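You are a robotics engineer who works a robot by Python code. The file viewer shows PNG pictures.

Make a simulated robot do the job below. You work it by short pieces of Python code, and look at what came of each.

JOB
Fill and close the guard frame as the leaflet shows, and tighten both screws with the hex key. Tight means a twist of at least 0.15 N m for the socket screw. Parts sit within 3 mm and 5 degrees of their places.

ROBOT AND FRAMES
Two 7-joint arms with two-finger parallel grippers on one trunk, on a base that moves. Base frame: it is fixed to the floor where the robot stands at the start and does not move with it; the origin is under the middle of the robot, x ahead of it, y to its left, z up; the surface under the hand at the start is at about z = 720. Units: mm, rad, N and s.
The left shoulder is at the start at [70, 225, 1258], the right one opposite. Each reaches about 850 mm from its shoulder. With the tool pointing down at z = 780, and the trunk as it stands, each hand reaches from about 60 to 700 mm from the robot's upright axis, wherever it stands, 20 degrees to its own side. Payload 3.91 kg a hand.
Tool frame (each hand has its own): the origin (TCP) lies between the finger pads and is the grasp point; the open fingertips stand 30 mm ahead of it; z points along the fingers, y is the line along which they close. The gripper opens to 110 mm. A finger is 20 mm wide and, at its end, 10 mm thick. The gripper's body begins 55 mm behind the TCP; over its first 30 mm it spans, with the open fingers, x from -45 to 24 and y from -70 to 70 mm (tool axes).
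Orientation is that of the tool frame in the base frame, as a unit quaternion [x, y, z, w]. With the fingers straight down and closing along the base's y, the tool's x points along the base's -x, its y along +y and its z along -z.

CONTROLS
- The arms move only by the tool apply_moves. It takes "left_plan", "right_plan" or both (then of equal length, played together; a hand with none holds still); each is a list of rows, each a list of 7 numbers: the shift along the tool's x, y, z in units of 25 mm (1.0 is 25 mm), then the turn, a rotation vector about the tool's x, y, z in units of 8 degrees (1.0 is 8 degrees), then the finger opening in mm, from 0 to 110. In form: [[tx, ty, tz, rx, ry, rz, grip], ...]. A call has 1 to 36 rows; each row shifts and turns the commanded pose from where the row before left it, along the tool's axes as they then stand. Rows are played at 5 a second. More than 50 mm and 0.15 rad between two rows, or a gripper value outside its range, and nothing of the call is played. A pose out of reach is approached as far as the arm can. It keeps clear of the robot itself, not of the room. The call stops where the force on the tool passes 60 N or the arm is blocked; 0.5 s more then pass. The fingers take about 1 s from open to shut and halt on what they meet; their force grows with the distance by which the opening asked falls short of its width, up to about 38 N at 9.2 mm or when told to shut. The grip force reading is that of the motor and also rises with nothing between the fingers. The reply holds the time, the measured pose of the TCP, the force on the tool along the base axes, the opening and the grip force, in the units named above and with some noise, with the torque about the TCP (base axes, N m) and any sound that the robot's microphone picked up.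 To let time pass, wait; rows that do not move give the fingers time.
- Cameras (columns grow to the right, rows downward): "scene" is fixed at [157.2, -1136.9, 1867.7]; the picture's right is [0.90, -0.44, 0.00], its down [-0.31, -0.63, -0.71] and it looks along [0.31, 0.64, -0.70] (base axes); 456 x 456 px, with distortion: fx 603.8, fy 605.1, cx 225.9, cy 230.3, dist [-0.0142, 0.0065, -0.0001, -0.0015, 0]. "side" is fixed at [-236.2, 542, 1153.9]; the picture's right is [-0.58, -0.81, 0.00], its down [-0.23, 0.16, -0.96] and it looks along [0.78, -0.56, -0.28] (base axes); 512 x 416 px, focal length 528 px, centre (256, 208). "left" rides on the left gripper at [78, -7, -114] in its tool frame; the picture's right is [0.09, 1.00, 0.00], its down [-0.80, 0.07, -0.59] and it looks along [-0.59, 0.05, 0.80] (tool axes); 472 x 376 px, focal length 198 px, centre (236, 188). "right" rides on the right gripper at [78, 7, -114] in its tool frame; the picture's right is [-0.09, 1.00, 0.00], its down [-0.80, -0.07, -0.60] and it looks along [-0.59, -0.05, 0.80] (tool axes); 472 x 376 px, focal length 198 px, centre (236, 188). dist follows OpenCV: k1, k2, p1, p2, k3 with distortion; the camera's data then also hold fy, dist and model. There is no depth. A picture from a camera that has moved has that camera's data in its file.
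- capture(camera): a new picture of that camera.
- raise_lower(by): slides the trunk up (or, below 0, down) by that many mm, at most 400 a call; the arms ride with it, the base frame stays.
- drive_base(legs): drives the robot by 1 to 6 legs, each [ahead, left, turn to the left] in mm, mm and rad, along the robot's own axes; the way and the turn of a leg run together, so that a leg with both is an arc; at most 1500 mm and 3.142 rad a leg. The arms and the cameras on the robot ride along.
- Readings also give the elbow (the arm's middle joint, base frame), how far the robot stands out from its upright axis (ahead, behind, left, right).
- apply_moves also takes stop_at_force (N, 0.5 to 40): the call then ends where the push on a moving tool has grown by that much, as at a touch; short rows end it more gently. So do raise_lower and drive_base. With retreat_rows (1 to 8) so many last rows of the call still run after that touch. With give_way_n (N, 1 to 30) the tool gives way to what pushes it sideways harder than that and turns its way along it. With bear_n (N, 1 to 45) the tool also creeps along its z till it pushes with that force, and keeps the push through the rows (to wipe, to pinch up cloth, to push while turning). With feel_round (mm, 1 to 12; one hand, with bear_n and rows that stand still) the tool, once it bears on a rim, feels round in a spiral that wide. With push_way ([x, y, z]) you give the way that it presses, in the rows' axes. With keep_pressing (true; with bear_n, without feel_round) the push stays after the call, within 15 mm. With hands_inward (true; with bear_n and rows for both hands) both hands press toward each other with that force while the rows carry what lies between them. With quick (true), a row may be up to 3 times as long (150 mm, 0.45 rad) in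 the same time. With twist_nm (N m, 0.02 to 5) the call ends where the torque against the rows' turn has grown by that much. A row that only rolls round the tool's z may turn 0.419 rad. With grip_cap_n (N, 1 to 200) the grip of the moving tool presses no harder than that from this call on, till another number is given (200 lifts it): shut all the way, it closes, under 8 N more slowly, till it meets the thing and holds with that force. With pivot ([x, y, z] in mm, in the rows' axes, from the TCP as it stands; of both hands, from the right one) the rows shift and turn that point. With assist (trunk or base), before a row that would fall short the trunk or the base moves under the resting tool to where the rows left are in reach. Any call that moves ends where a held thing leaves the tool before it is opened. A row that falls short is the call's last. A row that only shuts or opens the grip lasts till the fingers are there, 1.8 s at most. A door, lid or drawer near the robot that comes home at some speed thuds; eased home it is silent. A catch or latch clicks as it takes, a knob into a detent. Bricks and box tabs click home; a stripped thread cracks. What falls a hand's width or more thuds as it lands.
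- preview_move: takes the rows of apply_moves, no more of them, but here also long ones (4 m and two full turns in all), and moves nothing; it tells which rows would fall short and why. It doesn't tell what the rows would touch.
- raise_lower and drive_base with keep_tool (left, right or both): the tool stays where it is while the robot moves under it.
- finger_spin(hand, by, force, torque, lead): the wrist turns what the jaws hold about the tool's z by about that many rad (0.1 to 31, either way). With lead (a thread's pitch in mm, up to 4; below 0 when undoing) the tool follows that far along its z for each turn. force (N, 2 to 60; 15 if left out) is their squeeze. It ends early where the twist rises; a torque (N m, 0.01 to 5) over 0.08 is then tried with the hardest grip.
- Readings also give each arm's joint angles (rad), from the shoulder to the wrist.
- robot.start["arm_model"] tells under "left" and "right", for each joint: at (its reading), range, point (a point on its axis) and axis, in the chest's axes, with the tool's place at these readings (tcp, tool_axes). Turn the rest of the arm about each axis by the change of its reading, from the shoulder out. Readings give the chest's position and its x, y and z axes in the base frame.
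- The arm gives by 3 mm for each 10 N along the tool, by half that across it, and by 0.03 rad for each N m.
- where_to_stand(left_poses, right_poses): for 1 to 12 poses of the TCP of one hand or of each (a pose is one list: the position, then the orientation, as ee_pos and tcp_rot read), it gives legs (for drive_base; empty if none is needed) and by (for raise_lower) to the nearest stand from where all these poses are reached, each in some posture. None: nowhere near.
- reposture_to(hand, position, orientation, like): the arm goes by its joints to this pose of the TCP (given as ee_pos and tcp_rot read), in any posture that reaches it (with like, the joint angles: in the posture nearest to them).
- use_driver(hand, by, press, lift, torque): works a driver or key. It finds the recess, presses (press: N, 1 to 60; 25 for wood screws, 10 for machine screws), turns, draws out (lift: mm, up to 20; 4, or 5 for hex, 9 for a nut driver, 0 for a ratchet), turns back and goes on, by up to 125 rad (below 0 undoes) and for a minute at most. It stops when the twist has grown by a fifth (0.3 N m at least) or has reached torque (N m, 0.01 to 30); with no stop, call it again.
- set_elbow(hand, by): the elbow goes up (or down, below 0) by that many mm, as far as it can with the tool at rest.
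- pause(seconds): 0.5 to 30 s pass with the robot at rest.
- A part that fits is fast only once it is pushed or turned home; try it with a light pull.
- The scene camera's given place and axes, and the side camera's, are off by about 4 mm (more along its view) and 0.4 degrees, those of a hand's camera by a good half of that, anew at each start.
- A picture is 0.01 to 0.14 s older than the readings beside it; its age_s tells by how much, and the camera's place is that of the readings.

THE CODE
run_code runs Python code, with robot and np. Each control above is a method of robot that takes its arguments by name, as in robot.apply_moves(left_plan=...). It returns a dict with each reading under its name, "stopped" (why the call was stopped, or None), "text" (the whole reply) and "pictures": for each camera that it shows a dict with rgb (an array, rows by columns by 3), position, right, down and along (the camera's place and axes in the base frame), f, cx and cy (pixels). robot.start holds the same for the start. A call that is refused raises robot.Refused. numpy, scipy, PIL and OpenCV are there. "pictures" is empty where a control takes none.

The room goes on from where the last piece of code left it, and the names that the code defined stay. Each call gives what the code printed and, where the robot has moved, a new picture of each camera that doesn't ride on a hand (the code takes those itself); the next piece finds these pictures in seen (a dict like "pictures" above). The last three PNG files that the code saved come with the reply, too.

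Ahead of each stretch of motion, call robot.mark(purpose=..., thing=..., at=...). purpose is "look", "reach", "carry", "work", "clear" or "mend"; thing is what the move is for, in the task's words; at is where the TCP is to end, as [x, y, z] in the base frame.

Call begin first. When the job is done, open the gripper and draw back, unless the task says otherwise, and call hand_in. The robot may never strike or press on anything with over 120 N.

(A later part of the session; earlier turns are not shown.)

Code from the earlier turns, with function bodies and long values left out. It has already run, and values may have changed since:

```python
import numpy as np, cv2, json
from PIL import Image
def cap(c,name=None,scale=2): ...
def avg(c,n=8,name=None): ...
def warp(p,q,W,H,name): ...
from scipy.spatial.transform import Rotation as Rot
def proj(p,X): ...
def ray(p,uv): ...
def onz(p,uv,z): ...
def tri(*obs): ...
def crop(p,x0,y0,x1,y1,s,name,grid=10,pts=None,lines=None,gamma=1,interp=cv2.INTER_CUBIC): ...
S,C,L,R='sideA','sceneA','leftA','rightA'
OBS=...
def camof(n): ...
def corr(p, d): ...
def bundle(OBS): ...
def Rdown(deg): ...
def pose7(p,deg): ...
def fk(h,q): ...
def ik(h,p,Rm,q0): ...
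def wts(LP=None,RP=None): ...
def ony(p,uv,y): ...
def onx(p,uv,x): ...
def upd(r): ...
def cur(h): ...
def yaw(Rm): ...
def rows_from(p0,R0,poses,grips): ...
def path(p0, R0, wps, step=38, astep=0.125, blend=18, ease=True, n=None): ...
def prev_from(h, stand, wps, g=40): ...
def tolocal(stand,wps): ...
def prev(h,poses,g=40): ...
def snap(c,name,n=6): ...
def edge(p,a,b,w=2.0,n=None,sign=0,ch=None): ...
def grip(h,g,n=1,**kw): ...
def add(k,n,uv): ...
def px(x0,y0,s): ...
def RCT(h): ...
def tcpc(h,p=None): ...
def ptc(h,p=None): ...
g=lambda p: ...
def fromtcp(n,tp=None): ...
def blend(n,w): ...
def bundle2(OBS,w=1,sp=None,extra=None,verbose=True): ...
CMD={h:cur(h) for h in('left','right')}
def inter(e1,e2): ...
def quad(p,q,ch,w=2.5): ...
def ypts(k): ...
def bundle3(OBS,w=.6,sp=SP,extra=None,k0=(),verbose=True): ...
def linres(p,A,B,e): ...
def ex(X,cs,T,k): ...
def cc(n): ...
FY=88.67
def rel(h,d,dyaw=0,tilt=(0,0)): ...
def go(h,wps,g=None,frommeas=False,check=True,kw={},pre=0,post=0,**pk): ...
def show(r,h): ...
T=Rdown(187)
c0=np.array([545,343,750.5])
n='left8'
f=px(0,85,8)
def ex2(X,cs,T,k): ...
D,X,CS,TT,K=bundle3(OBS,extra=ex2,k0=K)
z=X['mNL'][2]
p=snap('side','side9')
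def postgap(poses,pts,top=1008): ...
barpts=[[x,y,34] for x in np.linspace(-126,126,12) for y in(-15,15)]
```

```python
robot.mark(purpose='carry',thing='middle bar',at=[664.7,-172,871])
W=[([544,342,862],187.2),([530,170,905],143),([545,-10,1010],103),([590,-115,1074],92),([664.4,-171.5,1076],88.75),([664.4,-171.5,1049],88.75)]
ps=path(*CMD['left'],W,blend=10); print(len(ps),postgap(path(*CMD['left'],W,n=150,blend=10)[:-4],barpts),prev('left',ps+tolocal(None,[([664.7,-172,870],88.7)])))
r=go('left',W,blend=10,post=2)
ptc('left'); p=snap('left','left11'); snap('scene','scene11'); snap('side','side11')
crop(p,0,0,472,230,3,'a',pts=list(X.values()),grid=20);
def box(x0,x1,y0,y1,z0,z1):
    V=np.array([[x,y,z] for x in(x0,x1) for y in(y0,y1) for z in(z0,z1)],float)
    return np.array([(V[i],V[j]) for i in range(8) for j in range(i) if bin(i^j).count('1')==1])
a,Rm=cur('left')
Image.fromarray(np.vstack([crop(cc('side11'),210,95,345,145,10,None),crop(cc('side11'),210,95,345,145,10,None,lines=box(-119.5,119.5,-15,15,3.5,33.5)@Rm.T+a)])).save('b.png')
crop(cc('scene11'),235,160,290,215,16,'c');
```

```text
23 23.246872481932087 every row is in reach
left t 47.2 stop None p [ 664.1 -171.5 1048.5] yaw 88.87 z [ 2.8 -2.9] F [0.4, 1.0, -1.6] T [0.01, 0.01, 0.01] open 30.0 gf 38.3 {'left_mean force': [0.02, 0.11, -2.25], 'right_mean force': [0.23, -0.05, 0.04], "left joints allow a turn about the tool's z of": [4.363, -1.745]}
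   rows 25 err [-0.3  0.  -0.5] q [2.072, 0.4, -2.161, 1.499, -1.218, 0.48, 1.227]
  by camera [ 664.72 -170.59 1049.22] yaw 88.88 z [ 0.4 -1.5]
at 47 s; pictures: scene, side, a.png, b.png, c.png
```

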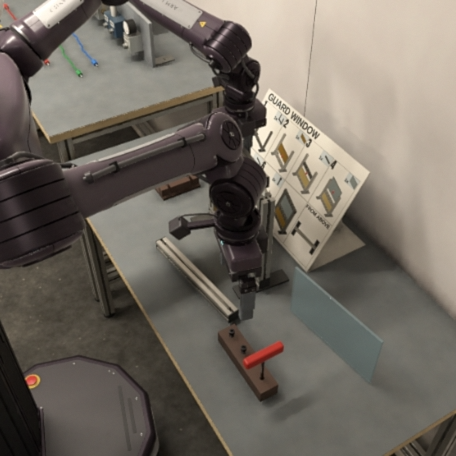

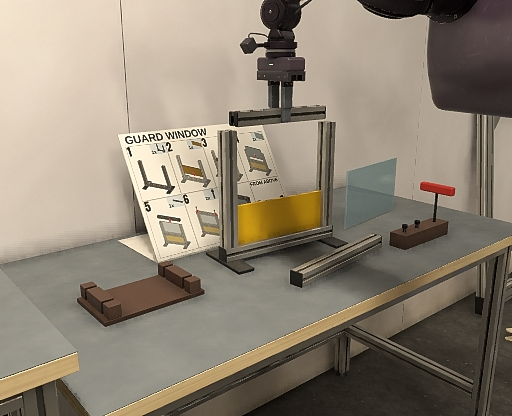

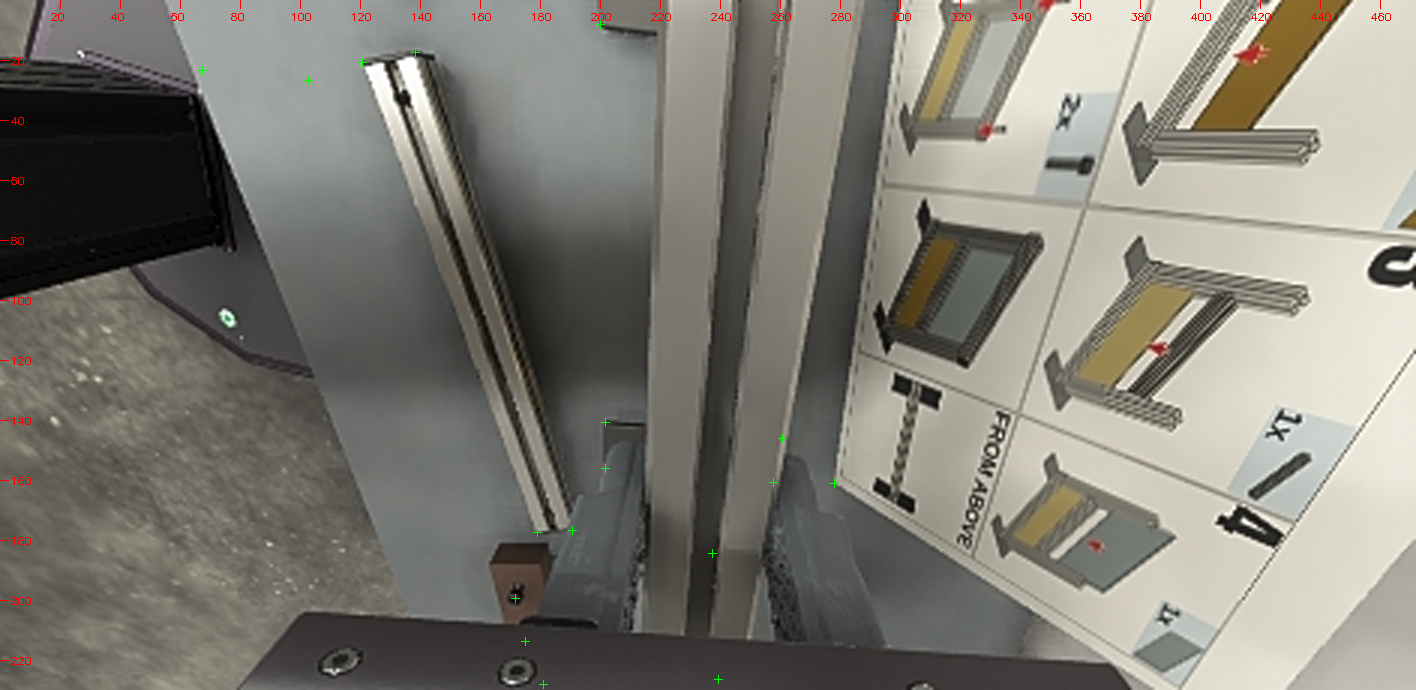

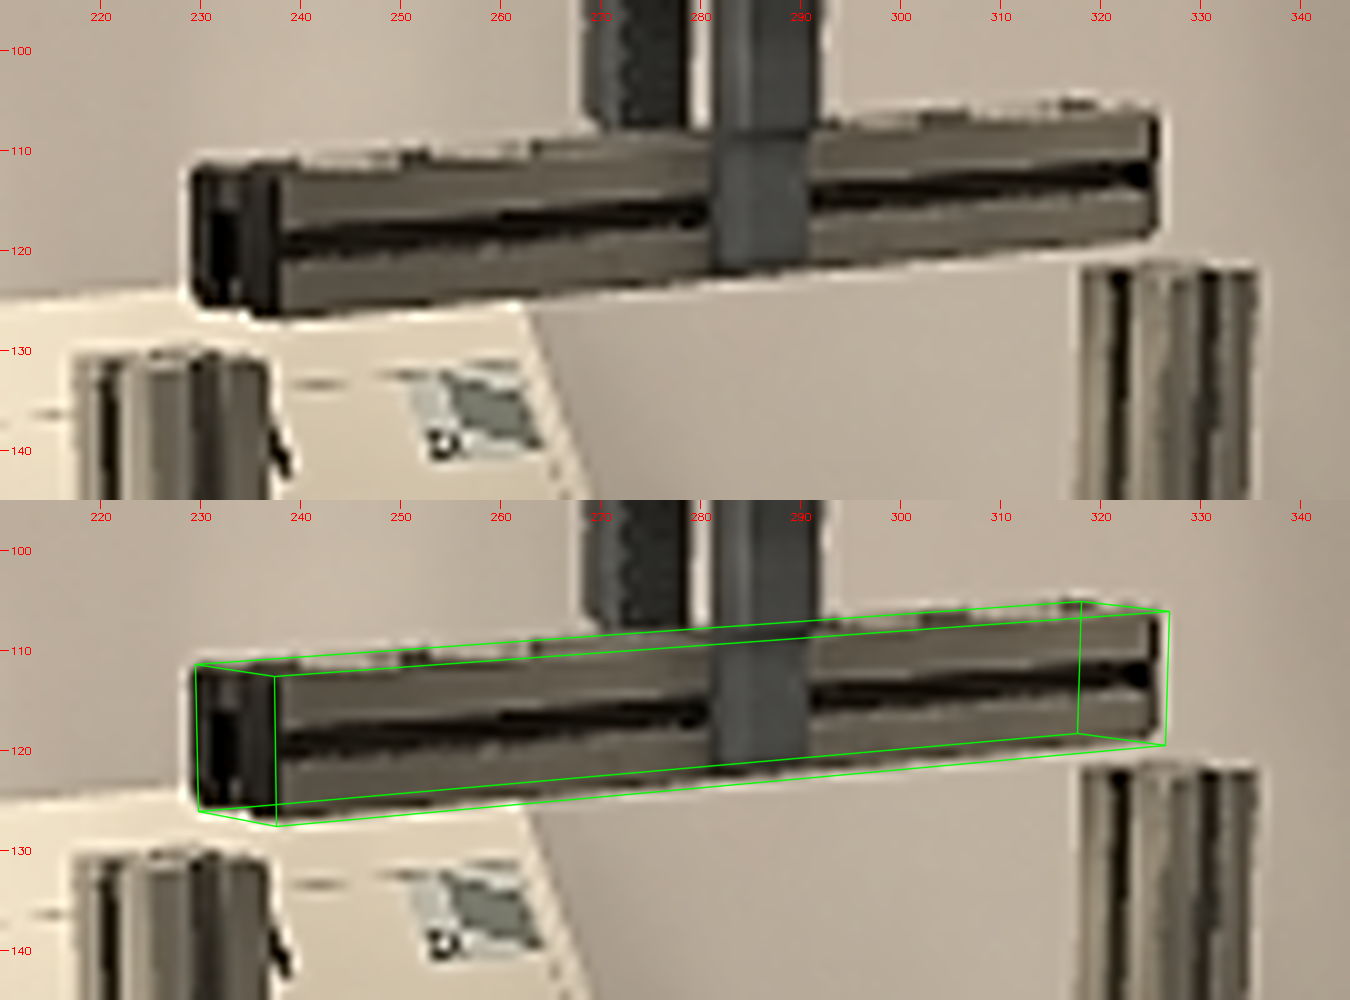

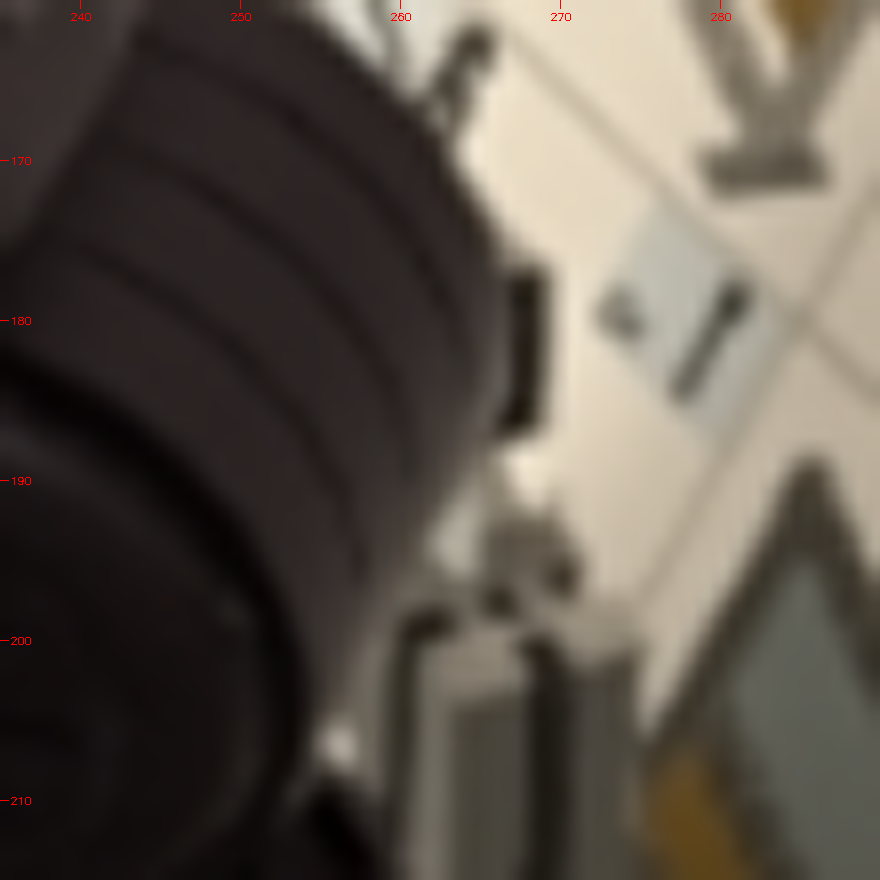

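```python
def eres(p,A,B,w=1.5,ch=None,sign=0):
    a,b=proj(p,A),proj(p,B); e=edge(p,a,b,w,ch=ch,sign=sign); return ((e[0]-a)+(e[1]-b))/2
p=cc('side11'); T=Rdown(FY); a,Rm=cur('left')
for k in('pL','pR'):
    for s in(1,-1): print(k,s,eres(p,X[k]+T@[s*14.5,s*14.5,3],X[k]+T@[s*14.5,s*14.5,110]))
for s in(1,-1): print('bar',s,eres(p,a+Rm@[s*119.3,s*14.8,7],a+Rm@[s*119.3,s*14.8,30]))
print('fingers',eres(p,a+Rm@[-12,-28,-30],a+Rm@[-12,-28,-3],2.5),eres(p,a+Rm@[12,28,-30],a+Rm@[12,28,-3],2.5))
print('px/mm',proj(p,a+[1,0,0])-proj(p,a),proj(p,a+[0,1,0])-proj(p,a))
p=cc('scene11'); print('scene',eres(p,a+Rm@[-119.3,14.8,7],a+Rm@[-119.3,14.8,30]),eres(p,X['pR']+T@[-14.5,14.5,3],X['pR']+T@[-14.5,14.5,20]),proj(p,a+[1,0,0])-proj(p,a),proj(p,a+[0,1,0])-proj(p,a))
p=cc('left11'); crop(p,110,0,225,50,10,'a'); crop(p,155,130,300,210,9,'b');
tb=blend('left11',.6)
for y in(-14.6,-4,4,14.6):
    A,B=tb[0]+tb[1]@[88,y,3.8],tb[0]+tb[1]@[25,y,3.8]; e=edge(p,proj(p,A),proj(p,B),2.5); print(y,e[0]-proj(p,A),e[1]-proj(p,B))
```

```text
pL 1 [-0.13  0.  ]
pL -1 [-0.16  0.  ]
pR 1 [0.06 0.  ]
pR -1 [-0.31 -0.01]
bar 1 [-0.76  0.01]
bar -1 [-0.59 -0.02]
fingers [-0.99 -0.02] [-0.28 -0.  ]
px/mm [-0.29 -0.03] [-0.37  0.03]
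scene [-0.35 -0.02] [0.16 0.01] [ 0.4  -0.12] [-0.2  -0.24]
-14.6 [2.41 0.08] [-1.16 -0.04]
-4 [0.51 0.04] [0.91 0.08]
4 [-1.91 -0.24] [-1.38 -0.18]
14.6 [-0.28 -0.05] [0.23 0.04]
at 47 s; pictures: a.png, b.png
```

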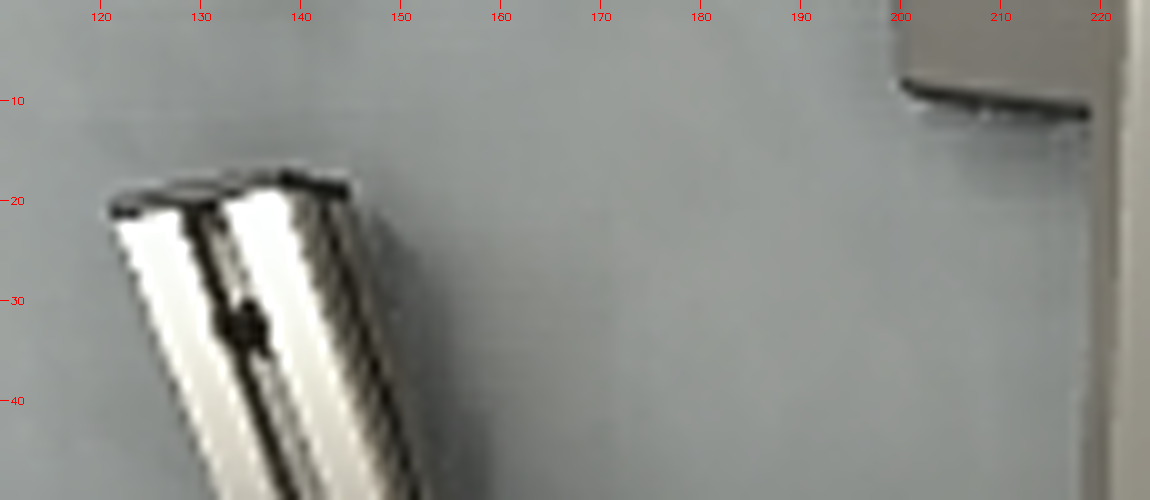

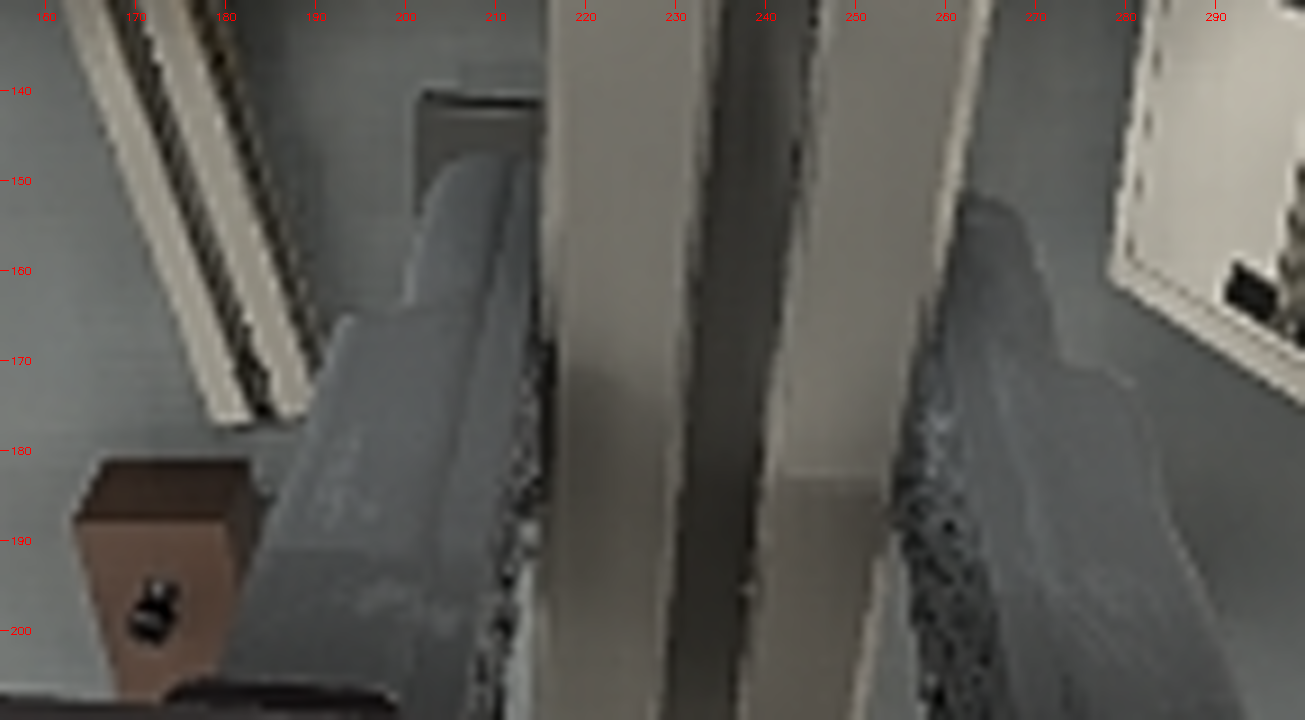

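```python
r=go('left',[rel('left',[.2,-1.1,-4.5],-.08)],n=3,ease=False,post=1,kw=dict(stop_at_force=3))
ptc('left'); p=snap('side','side12'); a,Rm=cur('left')
for s in(1,-1): print('bar',s,eres(p,a+Rm@[s*119.3,s*14.8,7],a+Rm@[s*119.3,s*14.8,28]))
crop(p,210,95,345,145,10,'b');
```

```text
left t 48.2 stop None p [ 665.3 -172.5 1044. ] yaw 88.87 z [ 1.4 -1.4] F [0.1, -0.5, -1.6] T [-0.02, 0.0, 0.02] open 30.0 gf 37.8 {"left joints allow a turn about the tool's z of": [4.363, -1.92]}
   rows 4 err [ 0.7  0.1 -0.5] q [2.063, 0.398, -2.161, 1.497, -1.213, 0.473, 1.23]
  by camera [ 664.03 -172.65 1043.83] yaw 88.84 z [ 1.8 -2.9]
bar 1 [-0.67  0.01]
bar -1 [-0.44 -0.02]
at 48 s; pictures: scene, side, b.png
```

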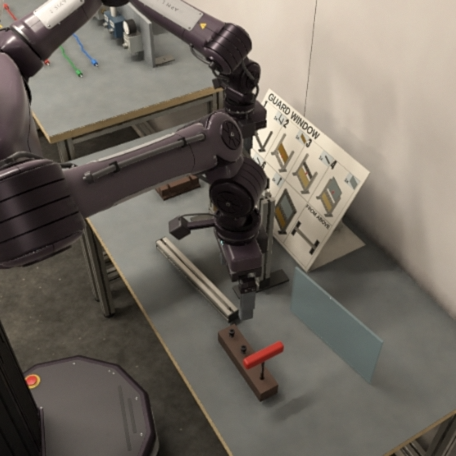

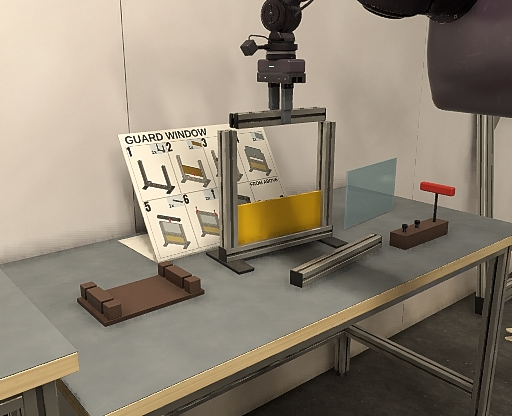

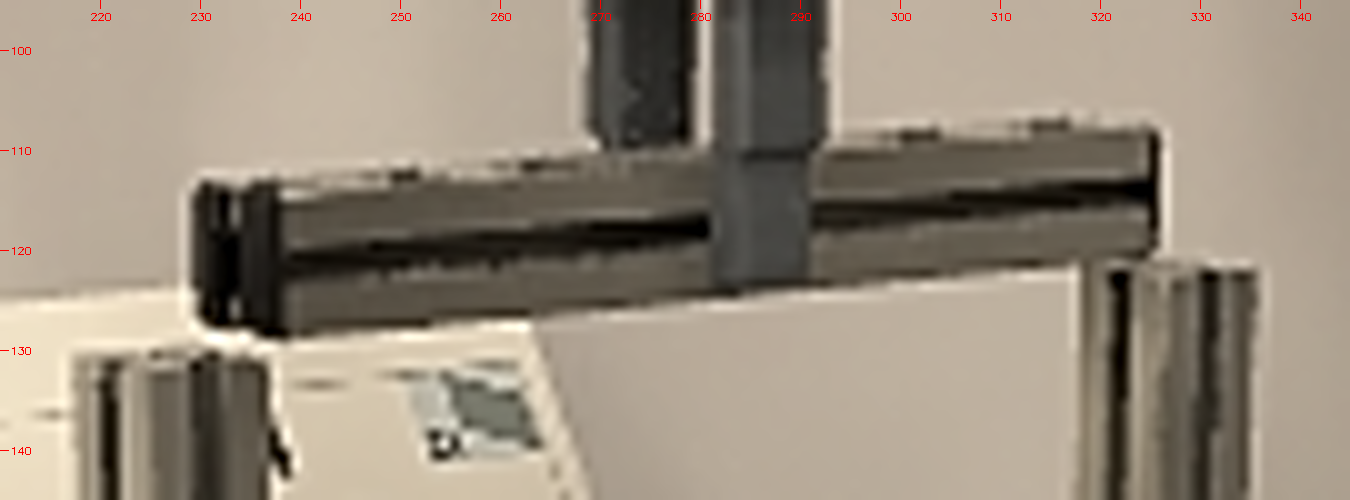

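```python
r=go('left',[rel('left',[0,-.1,-2],-.06),rel('left',[0,-.1,-26],-.06)],n=12,ease=False,blend=0,kw=dict(stop_at_force=3))
ptc('left'); p=snap('side','side12'); crop(p,210,95,345,145,10,'b');
```

```text
left t 49.7 stop stopped in row 5 (left hand): the force on the tool changed by as much as was asked; the commanded pose now lies on the row's line, as far along as the tool got p [ 665.5 -173.1 1038.4] yaw 88.38 z [0. 0.] F [0.0, -1.9, -2.4] T [0.01, 0.01, 0.01] open 30.0 gf 37.5 {"left joints allow a turn about the tool's z of": [4.363, -1.92]}
   rows 12 err [ 0.9 -0.4  0. ] q [2.051, 0.396, -2.164, 1.492, -1.206, 0.466, 1.222]
  by camera [ 665.05 -172.25 1039.61] yaw 88.46 z [ 0.4 -2.6]
at 50 s; pictures: scene, side, b.png
```

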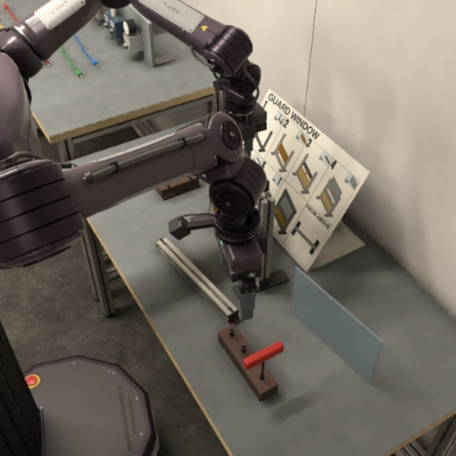

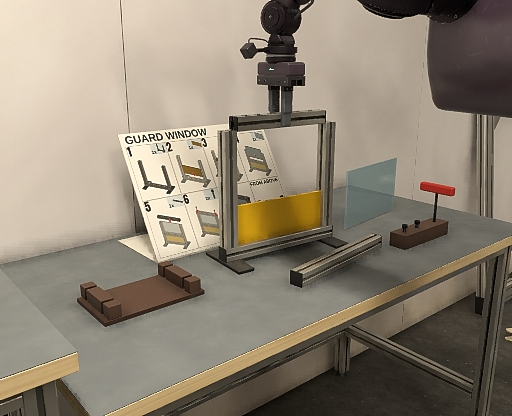

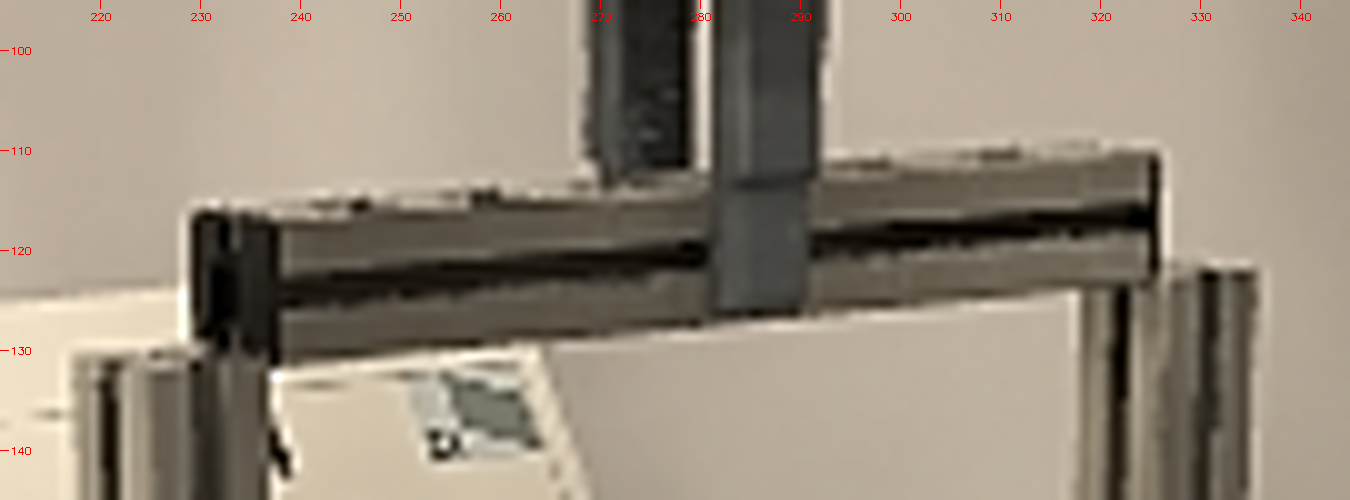

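```python
r=go('left',[rel('left',[-.1,-.6,-1.5],.05),rel('left',[-.1,-.6,-26],.05)],n=10,ease=False,blend=0,kw=dict(stop_at_force=5))
ptc('left'); p=snap('side','side12'); crop(p,210,95,345,155,10,'b',pts=[X['pL'],X['pR']]);
```

```text
left t 52.1 stop None p [ 666.2 -173.7 1013.3] yaw 88.22 z [-0.  -2.8] F [1.6, -2.6, -0.5] T [-0.01, -0.01, 0.0] open 30.0 gf 37.8 {"left joints allow a turn about the tool's z of": [4.363, -1.92]}
   rows 10 err [ 1.7 -0.4  0.9] q [1.998, 0.394, -2.169, 1.491, -1.173, 0.422, 1.232]
  by camera [ 664.54 -174.2  1013.46] yaw 88.31 z [0.3 0.6]
at 52 s; pictures: scene, side, b.png
```

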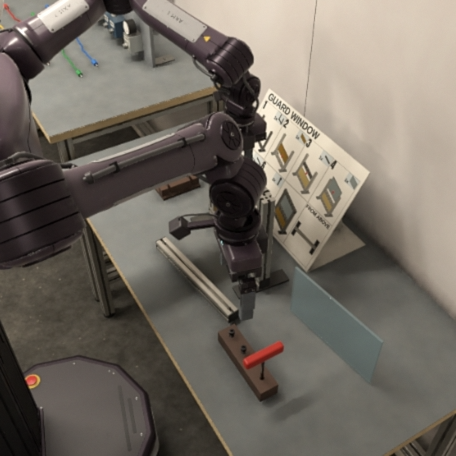

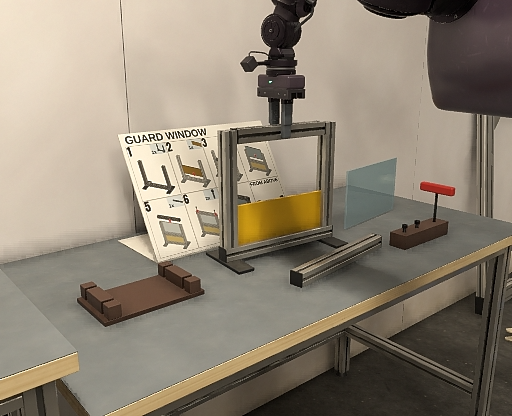

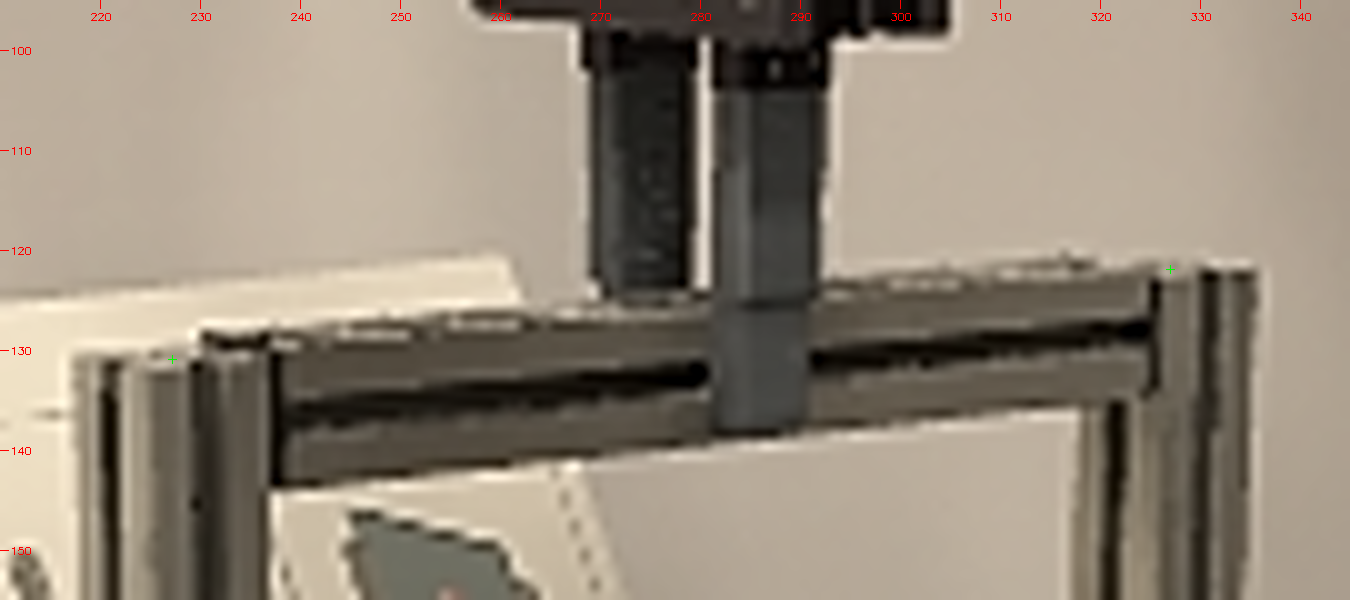

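```python
z0=CMD['left'][0][2]
r=go('left',[rel('left',[.5,-.7,-8],-.1),rel('left',[.5,-.3,884-z0],-.1)],step=8,ease=False,blend=0,kw=dict(stop_at_force=6))
if not r['stopped']:
    r=go('left',[rel('left',[0,0,-20])],n=8,ease=False,kw=dict(stop_at_force=6))
ptc('left'); p=snap('side','side13'); crop(p,195,110,350,280,6,'b',pts=[X[k] for k in('pL','pR','fLL','fRR')]);
p=snap('left','left13'); crop(p,0,0,472,230,3,'a',pts=list(X.values()),grid=20);
```

```text
left t 57.6 stop None p [ 665.1 -174.6  884.2] yaw 88.54 z [ 1.4 -1.4] F [-0.2, 0.4, -2.3] T [-0.01, 0.07, -0.07] open 30.0 gf 37.9 {"left joints allow a turn about the tool's z of": [4.363, -2.094]}
   rows 17 err [ 0.1 -1.   0.2] q [1.709, 0.351, -2.189, 1.354, -1.03, 0.239, 1.203]
left t 59.6 stop stopped in row 8 (left hand): the force on the tool changed by as much as was asked; the commanded pose now lies on the row's line, as far along as the tool got p [ 665.1 -174.6  871.6] yaw 88.54 z [0. 0.] F [-1.5, 0.0, -0.4] T [0.05, 0.04, 0.08] open 30.0 gf 37.6 {"left joints allow a turn about the tool's z of": [4.363, -2.094]}
   rows 8 err [ 0.1 -1.   0. ] q [1.679, 0.342, -2.192, 1.328, -1.018, 0.229, 1.194]
  by camera [ 664.92 -173.49  871.2 ] yaw 88.60 z [1.  1.3]
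at 60 s; pictures: scene, side, b.png, a.png
```

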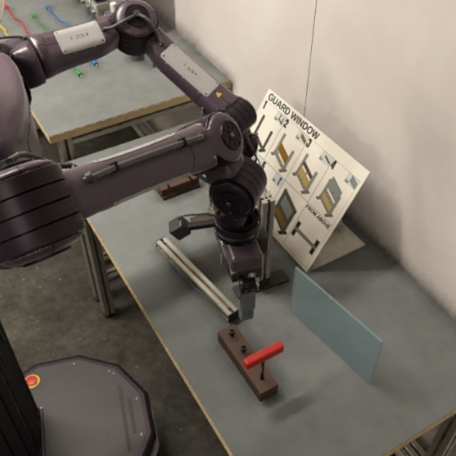

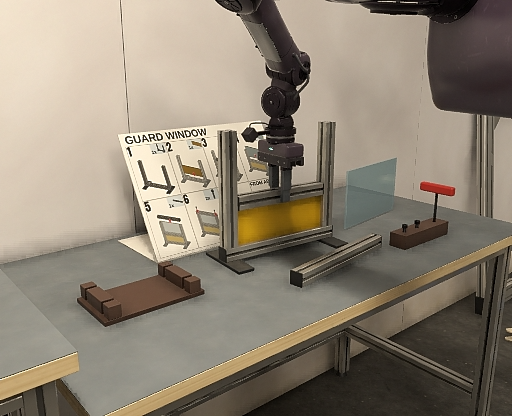

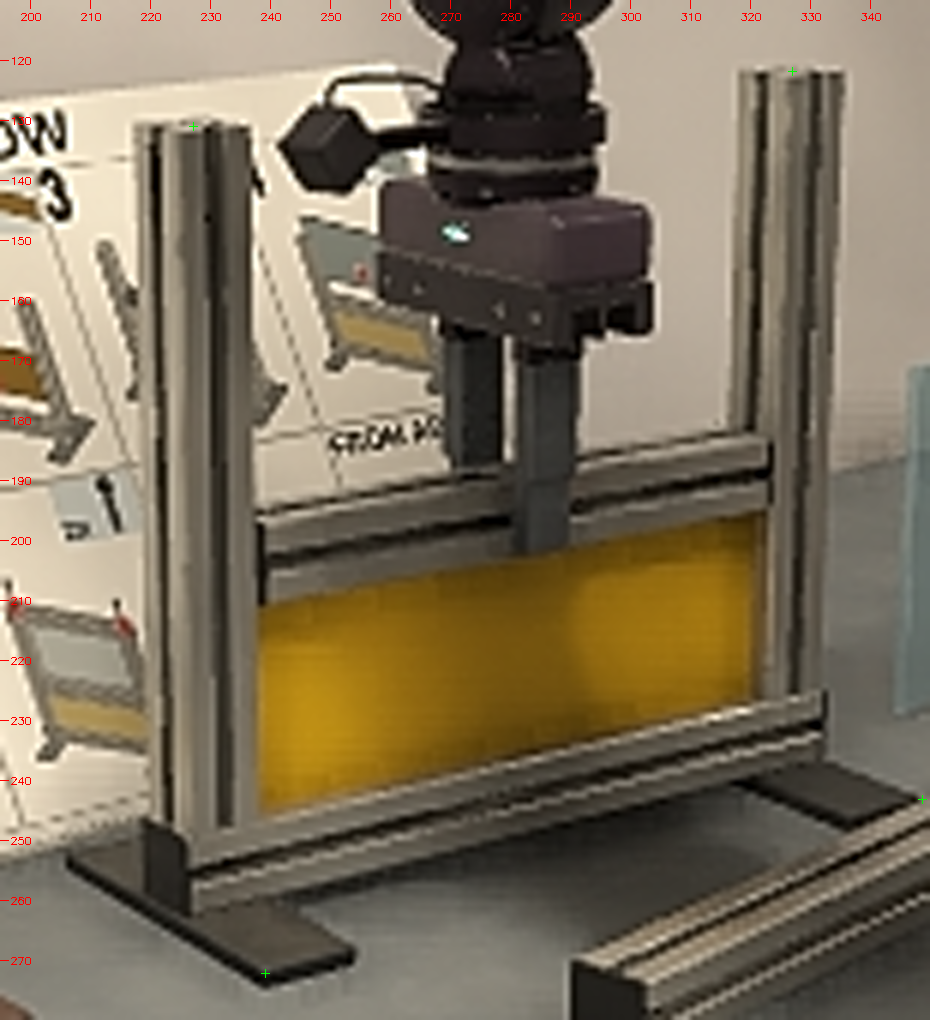

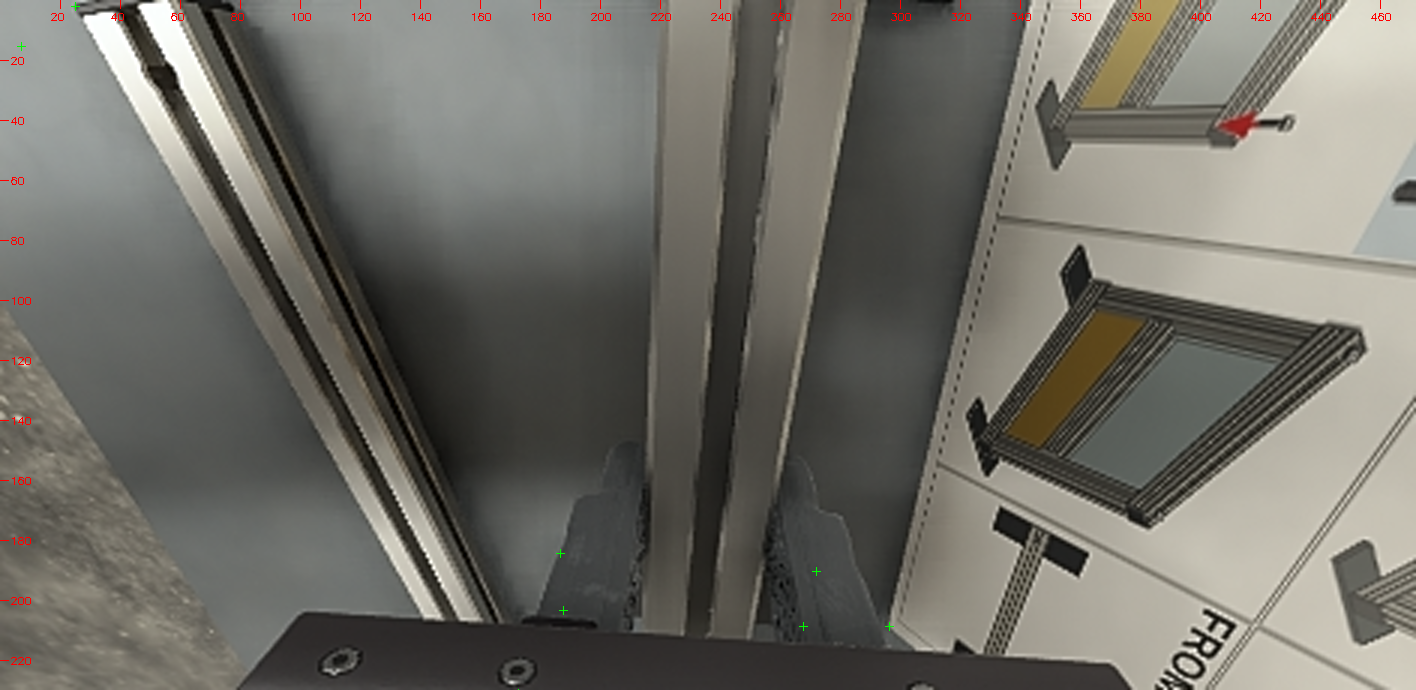

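```python
print('far post',onz(cc(S),(479,313),0))
WR=[([713,-532,1000],281.5),([713,-532,850],281.5),([713,-532,950],281.5),([700,-480,1160],278),([665,-172,1165],268.7),([665,-172,990],268.7),([665,-172,1060],268.7),([520,-227,950],281.8),([520,-227,754],281.8),([540,-220,1060],280),([665,-172,1070],268.7),([517,-433,795],230),([600,-200,1120],230),([667,-37,1120],230),([667,-37,1060],230)]
for st in [(170,-130,.26,0),(150,-130,.26,0),(170,-130,.26,60),(225,-30,0,0),(200,-100,.15,0)]:
    print(st,prev('right',tolocal(st,WR[:6])))
def localp(st,p,d):
    Rz=Rot.from_euler('z',-st[2]).as_matrix(); return Rz@(np.array(p,float)-[st[0],st[1],1257+st[3]]),Rz@Rdown(d)
for st in [(170,-130,.26,0),(160,-110,.3,0),(160,-110,.3,50)]:
    q=np.array([1.8,.8,-1.9,1.5,-1.1,.3,1.0]); print(st)
    for p,d in WR:
        q,e,mg=ik('right',*localp(st,p,d),q); print(p,d,q,round(e,1),round(mg,2))
```

```text
far post [  971.53 -1606.64     0.  ]
(170, -130, 0.26, 0) every row is in reach
(150, -130, 0.26, 0) right hand would fall short: row 5 (row 5: joint 2, 5 at its end (1 is at the shoulder); short by 9.0 mm and 0.0 rad; another posture of the arm reaches the last pose; with assist the robot looks for a place from which the rows are in reach)
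(170, -130, 0.26, 60) right hand would fall short: row 2, 6 (row 2: joint 1 at its end (1 is at the shoulder); short by 28.0 mm and 0.0 rad; another posture of the arm reaches the last pose; with assist the robot looks for a place from which the rows are in reach)
(225, -30, 0, 0) right hand would fall short: row 2 (row 2: joint 1 at its end (1 is at the shoulder); short by 5.0 mm and 0.0 rad; another posture of the arm reaches the last pose; with assist the robot looks for a place from which the rows are in reach)
(200, -100, 0.15, 0) every row is in reach
(170, -130, 0.26, 0)
[713, -532, 1000] 281.5 [ 2.17  1.36 -2.28  1.47 -1.47  0.13  0.13] 0.1 0.0
[713, -532, 850] 281.5 [ 1.34  1.3  -1.78  1.31 -1.15  0.05  0.09] 0.0 0.32
[713, -532, 950] 281.5 [ 1.83  1.37 -2.04  1.44 -1.37  0.08  0.12] 0.0 0.09
[700, -480, 1160] 278 [-0.2   2.38 -0.    1.67 -1.2   0.76  0.45] 0.0 0.19
[665, -172, 1165] 268.7 [-0.78  2.57  1.06  1.76 -1.43  0.63  1.34] 0.2 0.0
[665, -172, 990] 268.7 [-1.08  2.57  0.9   1.84 -1.1   0.3   1.48] 0.1 0.0
[665, -172, 1060] 268.7 [-0.91  2.56  0.92  1.86 -1.17  0.45  1.47] 0.1 0.0
[520, -227, 950] 281.8 [-0.97  2.41  0.71  2.38 -0.97  0.01  1.52] 0.0 0.13
[520, -227, 754] 281.8 [-1.15  2.57  0.21  2.18 -0.28 -0.16  1.23] 84.8 0.0
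[540, -220, 1060] 280 [-0.65  2.36  0.83  2.39 -1.11  0.4   1.55] 0.0 0.12
[665, -172, 1070] 268.7 [-0.89  2.57  0.92  1.85 -1.18  0.47  1.47] 0.1 0.0
[517, -433, 795] 230 [-0.96  1.81  0.02  2.07 -0.65 -0.27  1.44] 0.1 0.19
[600, -200, 1120] 230 [-0.61  2.46  0.88  2.13 -1.19  0.59  2.26] 0.0 0.11
[667, -37, 1120] 230 [-1.15  2.57  1.41  1.77 -1.33  0.33  2.21] 59.7 0.0
[667, -37, 1060] 230 [-1.15  2.57  1.24  1.82 -1.15  0.28  2.25] 61.4 0.0
(160, -110, 0.3, 0)
[713, -532, 1000] 281.5 [ 2.32  1.4  -2.45  1.39 -1.47  0.14  0.05] 0.1 0.0
[713, -532, 850] 281.5 [ 1.3   1.34 -1.75  1.24 -1.14  0.08  0.02] 0.0 0.33
[713, -532, 950] 281.5 [ 1.79  1.43 -1.98  1.36 -1.39  0.07  0.03] 0.0 0.07
[700, -480, 1160] 278 [-0.16  2.37 -0.12  1.62 -1.19  0.77  0.38] 0.0 0.19
[665, -172, 1165] 268.7 [-0.6   2.55  0.8   1.82 -1.27  0.71  1.35] 0.1 0.01
[665, -172, 990] 268.7 [-0.99  2.5   0.77  1.87 -1.04  0.31  1.45] 0.1 0.07
[665, -172, 1060] 268.7 [-0.83  2.49  0.81  1.89 -1.15  0.46  1.43] 0.0 0.08
[520, -227, 950] 281.8 [-0.87  2.31  0.57  2.41 -0.95  0.01  1.43] 0.0 0.11
[520, -227, 754] 281.8 [-1.15  2.57  0.14  2.16 -0.25 -0.16  1.24] 71.5 0.0
[540, -220, 1060] 280 [-0.52  2.28  0.66  2.42 -1.11  0.4   1.47] 0.0 0.1
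[665, -172, 1070] 268.7 [-0.81  2.49  0.81  1.89 -1.16  0.48  1.43] 0.1 0.08
[517, -433, 795] 230 [-0.18  1.66 -0.7   2.03 -0.73 -0.26  1.31] 0.0 0.49
[600, -200, 1120] 230 [-0.5   2.39  0.73  2.16 -1.18  0.59  2.2 ] 0.0 0.18
[667, -37, 1120] 230 [-1.15  2.57  1.41  1.71 -1.43  0.34  2.16] 38.9 0.0
[667, -37, 1060] 230 [-1.15  2.57  1.23  1.77 -1.24  0.3   2.21] 39.9 0.0
(160, -110, 0.3, 50)
[713, -532, 1000] 281.5 [ 1.8   1.43 -1.99  1.36 -1.39  0.07  0.03] 0.0 0.07
[713, -532, 850] 281.5 [ 1.1   1.26 -1.64  1.13 -1.04  0.08 -0.  ] 0.0 0.43
[713, -532, 950] 281.5 [ 1.51  1.4  -1.83  1.32 -1.26  0.07  0.03] 0.0 0.2
[700, -480, 1160] 278 [-0.2   2.29 -0.12  1.67 -1.12  0.66  0.44] 0.0 0.28
[665, -172, 1165] 268.7 [-0.71  2.51  0.81  1.87 -1.21  0.59  1.4 ] 0.1 0.06
[665, -172, 990] 268.7 [-1.11  2.52  0.74  1.83 -0.95  0.23  1.45] 0.1 0.04
[665, -172, 1060] 268.7 [-0.95  2.49  0.79  1.88 -1.07  0.35  1.45] 0.1 0.08
[520, -227, 950] 281.8 [-1.04  2.37  0.52  2.32 -0.84 -0.12  1.4 ] 0.0 0.11
[520, -227, 754] 281.8 [-1.15  2.57  0.08  2.14 -0.17 -0.14  1.2 ] 116.5 0.0
[540, -220, 1060] 280 [-0.69  2.28  0.64  2.4  -1.05  0.22  1.46] 0.0 0.11
[665, -172, 1070] 268.7 [-0.93  2.49  0.79  1.89 -1.09  0.37  1.45] 0.1 0.08
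[517, -433, 795] 230 [-1.15  1.85  0.01  1.93 -0.4  -0.2   1.4 ] 9.6 0.0
[600, -200, 1120] 230 [-0.64  2.37  0.73  2.18 -1.13  0.45  2.23] 0.0 0.2
[667, -37, 1120] 230 [-1.15  2.57  1.26  1.76 -1.27  0.31  2.2 ] 39.2 0.0
[667, -37, 1060] 230 [-1.15  2.57  1.09  1.81 -1.07  0.26  2.24] 46.3 0.0
at 60 s; pictures: scene, side
```

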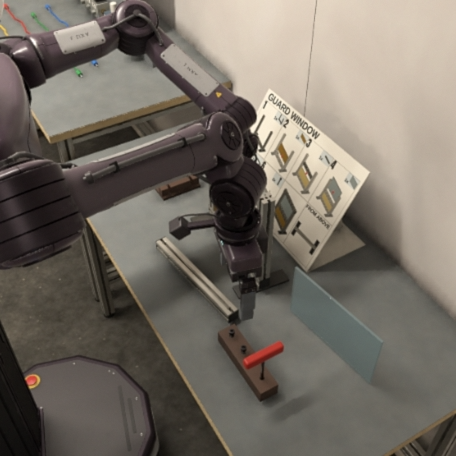

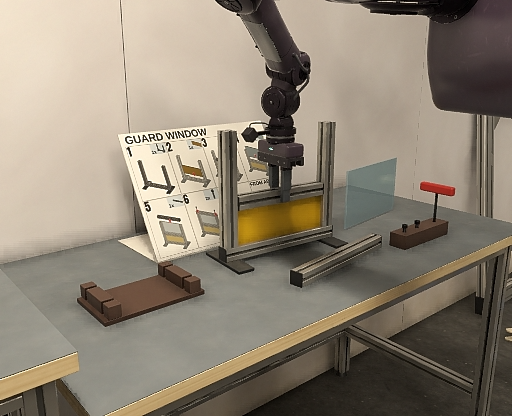

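```python
WR=[([713,-532,1020],281.5),([713,-532,850],281.5),([713,-532,920],281.5),([690,-490,1060],278),([640,-400,1165],272),([665,-172,1165],268.7),([665,-172,990],268.7),([520,-227,950],281.8),([520,-227,754],281.8),([570,-210,1060],280),([665,-172,1070],268.7),([517,-433,795],230),([600,-200,1120],230),([667,-37,1120],230),([667,-37,1060],230),([525,-558,840],187),([525,-558,920],187),([662,-307,1160],230),([667,-37,1160],250)]
for st in [(180,-110,.22,90),(200,-100,.2,90)]:
    q=np.array([1.8,.8,-1.9,1.5,-1.1,.3,1.0]); print(st)
    for p,d in WR:
        q,e,mg=ik('right',*localp(st,p,d),q); print(p,d,q,round(e,1),round(mg,2))
robot.mark(purpose='clear',thing='middle bar',at=[490,0,960])
r=grip('left',60)
r=go('left',[([665,-173.5,922],88.6),([560,-160,935],90),([490,0,960],100)],blend=10)
p=snap('side','side14'); crop(p,195,110,350,280,6,'b',pts=[X[k] for k in('pL','pR','fLL','fRR')],lines=box(-119.5,119.5,-15,15,0,30)@Rdown(FY).T+[664.7,-171.9,867.5]);
```

```text
(180, -110, 0.22, 90)
[713, -532, 1020] 281.5 [ 1.74  1.34 -2.    1.4  -1.32  0.08  0.08] 0.0 0.15
[713, -532, 850] 281.5 [ 1.02  1.12 -1.61  1.05 -0.99  0.05 -0.03] 0.0 0.48
[713, -532, 920] 281.5 [ 1.25  1.25 -1.72  1.24 -1.11  0.05  0.03] 0.0 0.35
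[690, -490, 1060] 278 [ 1.96  1.39 -2.1   1.62 -1.42  0.06  0.3 ] 0.0 0.04
[640, -400, 1165] 272 [ 2.62  1.2  -2.57  1.98 -1.47  0.31  0.81] 15.7 0.0
[665, -172, 1165] 268.7 [ 2.26  0.59 -2.2   1.88 -1.2   0.47  1.44] 0.0 0.27
[665, -172, 990] 268.7 [ 1.7   0.62 -2.06  1.74 -1.14  0.04  1.34] 0.0 0.32
[520, -227, 950] 281.8 [ 1.48  0.92 -2.02  2.21 -1.17 -0.34  1.25] 0.0 0.29
[520, -227, 754] 281.8 [ 0.58  0.79 -1.47  1.61 -0.88 -0.66  0.56] 0.0 0.59
[570, -210, 1060] 280 [ 1.98  0.83 -2.13  2.23 -1.21  0.07  1.38] 0.0 0.26
[665, -172, 1070] 268.7 [ 1.97  0.62 -2.14  1.85 -1.17  0.22  1.42] 0.0 0.29
[517, -433, 795] 230 [ 0.44  1.35 -1.4   1.77 -0.67 -0.36  1.14] 0.0 0.74
[600, -200, 1120] 230 [ 2.18  0.77 -2.16  2.16 -1.22  0.28  2.23] 0.0 0.24
[667, -37, 1120] 230 [ 2.04  0.2  -2.09  1.58 -1.14  0.46  2.27] 0.0 0.32
[667, -37, 1060] 230 [ 1.87  0.2  -2.07  1.54 -1.14  0.31  2.24] 0.0 0.32
[525, -558, 840] 187 [ 0.44  1.59 -1.39  1.69 -0.62 -0.07  1.73] 0.0 0.83
[525, -558, 920] 187 [ 0.36  1.81 -1.21  1.89 -0.71 -0.01  1.79] 0.0 0.62
[662, -307, 1160] 230 [ 2.39  0.99 -2.35  1.98 -1.36  0.37  1.78] 0.0 0.11
[667, -37, 1160] 250 [ 2.16  0.19 -2.12  1.59 -1.13  0.57  1.94] 0.0 0.34
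(200, -100, 0.2, 90)
[713, -532, 1020] 281.5 [ 1.72  1.38 -1.97  1.45 -1.33  0.06  0.07] 0.0 0.14
[713, -532, 850] 281.5 [ 0.99  1.16 -1.59  1.12 -0.98  0.03 -0.03] 0.0 0.48
[713, -532, 920] 281.5 [ 1.22  1.29 -1.69  1.3  -1.11  0.03  0.02] 0.0 0.36
[690, -490, 1060] 278 [ 1.93  1.44 -2.05  1.67 -1.45  0.03  0.28] 0.0 0.02
[640, -400, 1165] 272 [ 2.62  1.21 -2.57  2.02 -1.47  0.3   0.82] 25.1 0.0
[665, -172, 1165] 268.7 [ 2.28  0.62 -2.19  1.96 -1.2   0.46  1.47] 0.0 0.27
[665, -172, 990] 268.7 [ 1.7   0.65 -2.07  1.82 -1.14  0.01  1.37] 0.0 0.32
[520, -227, 950] 281.8 [ 1.46  0.93 -2.02  2.26 -1.18 -0.38  1.26] 0.0 0.26
[520, -227, 754] 281.8 [ 0.53  0.81 -1.45  1.66 -0.85 -0.69  0.52] 0.0 0.61
[570, -210, 1060] 280 [ 1.98  0.85 -2.13  2.3  -1.21  0.05  1.4 ] 0.0 0.22
[665, -172, 1070] 268.7 [ 1.98  0.64 -2.14  1.92 -1.17  0.2   1.45] 0.0 0.3
[517, -433, 795] 230 [ 0.41  1.37 -1.4   1.8  -0.63 -0.37  1.11] 0.0 0.72
[600, -200, 1120] 230 [ 2.2   0.79 -2.15  2.23 -1.23  0.27  2.26] 0.0 0.24
[667, -37, 1120] 230 [ 2.05  0.22 -2.08  1.66 -1.14  0.44  2.32] 0.0 0.33
[667, -37, 1060] 230 [ 1.88  0.22 -2.06  1.62 -1.14  0.29  2.29] 0.0 0.33
[525, -558, 840] 187 [ 0.41  1.61 -1.4   1.7  -0.58 -0.07  1.7 ] 0.0 0.81
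[525, -558, 920] 187 [ 0.36  1.84 -1.24  1.91 -0.67 -0.01  1.77] 0.0 0.6
[662, -307, 1160] 230 [ 2.42  1.02 -2.35  2.05 -1.37  0.36  1.79] 0.0 0.09
[667, -37, 1160] 250 [ 2.17  0.21 -2.1   1.67 -1.12  0.55  1.98] 0.0 0.35
left t 60.5 stop None p [ 666.  -173.7  870.8] yaw 88.54 z [0. 0.] F [-0.4, 0.8, 0.2] T [0.01, -0.01, -0.04] open 59.8 gf 0.0 {'left_mean force': [-0.63, 0.05, -0.19], 'right_mean force': [0.0, 0.25, -0.08], "left joints allow a turn about the tool's z of": [4.363, -2.094]}
left t 63.8 stop None p [489.8   1.6 957.9] yaw 99.82 z [ 4.6 -3.9] F [-0.2, 0.0, 0.6] T [0.0, -0.02, 0.01] open 59.8 gf 0.1 {"left joints allow a turn about the tool's z of": [4.363, -1.571]}
   rows 11 err [-0.2  1.6 -2.1] q [2.04, 1.222, -2.234, 2.295, -1.299, -0.031, 1.389]
at 64 s; pictures: scene, side, b.png
```

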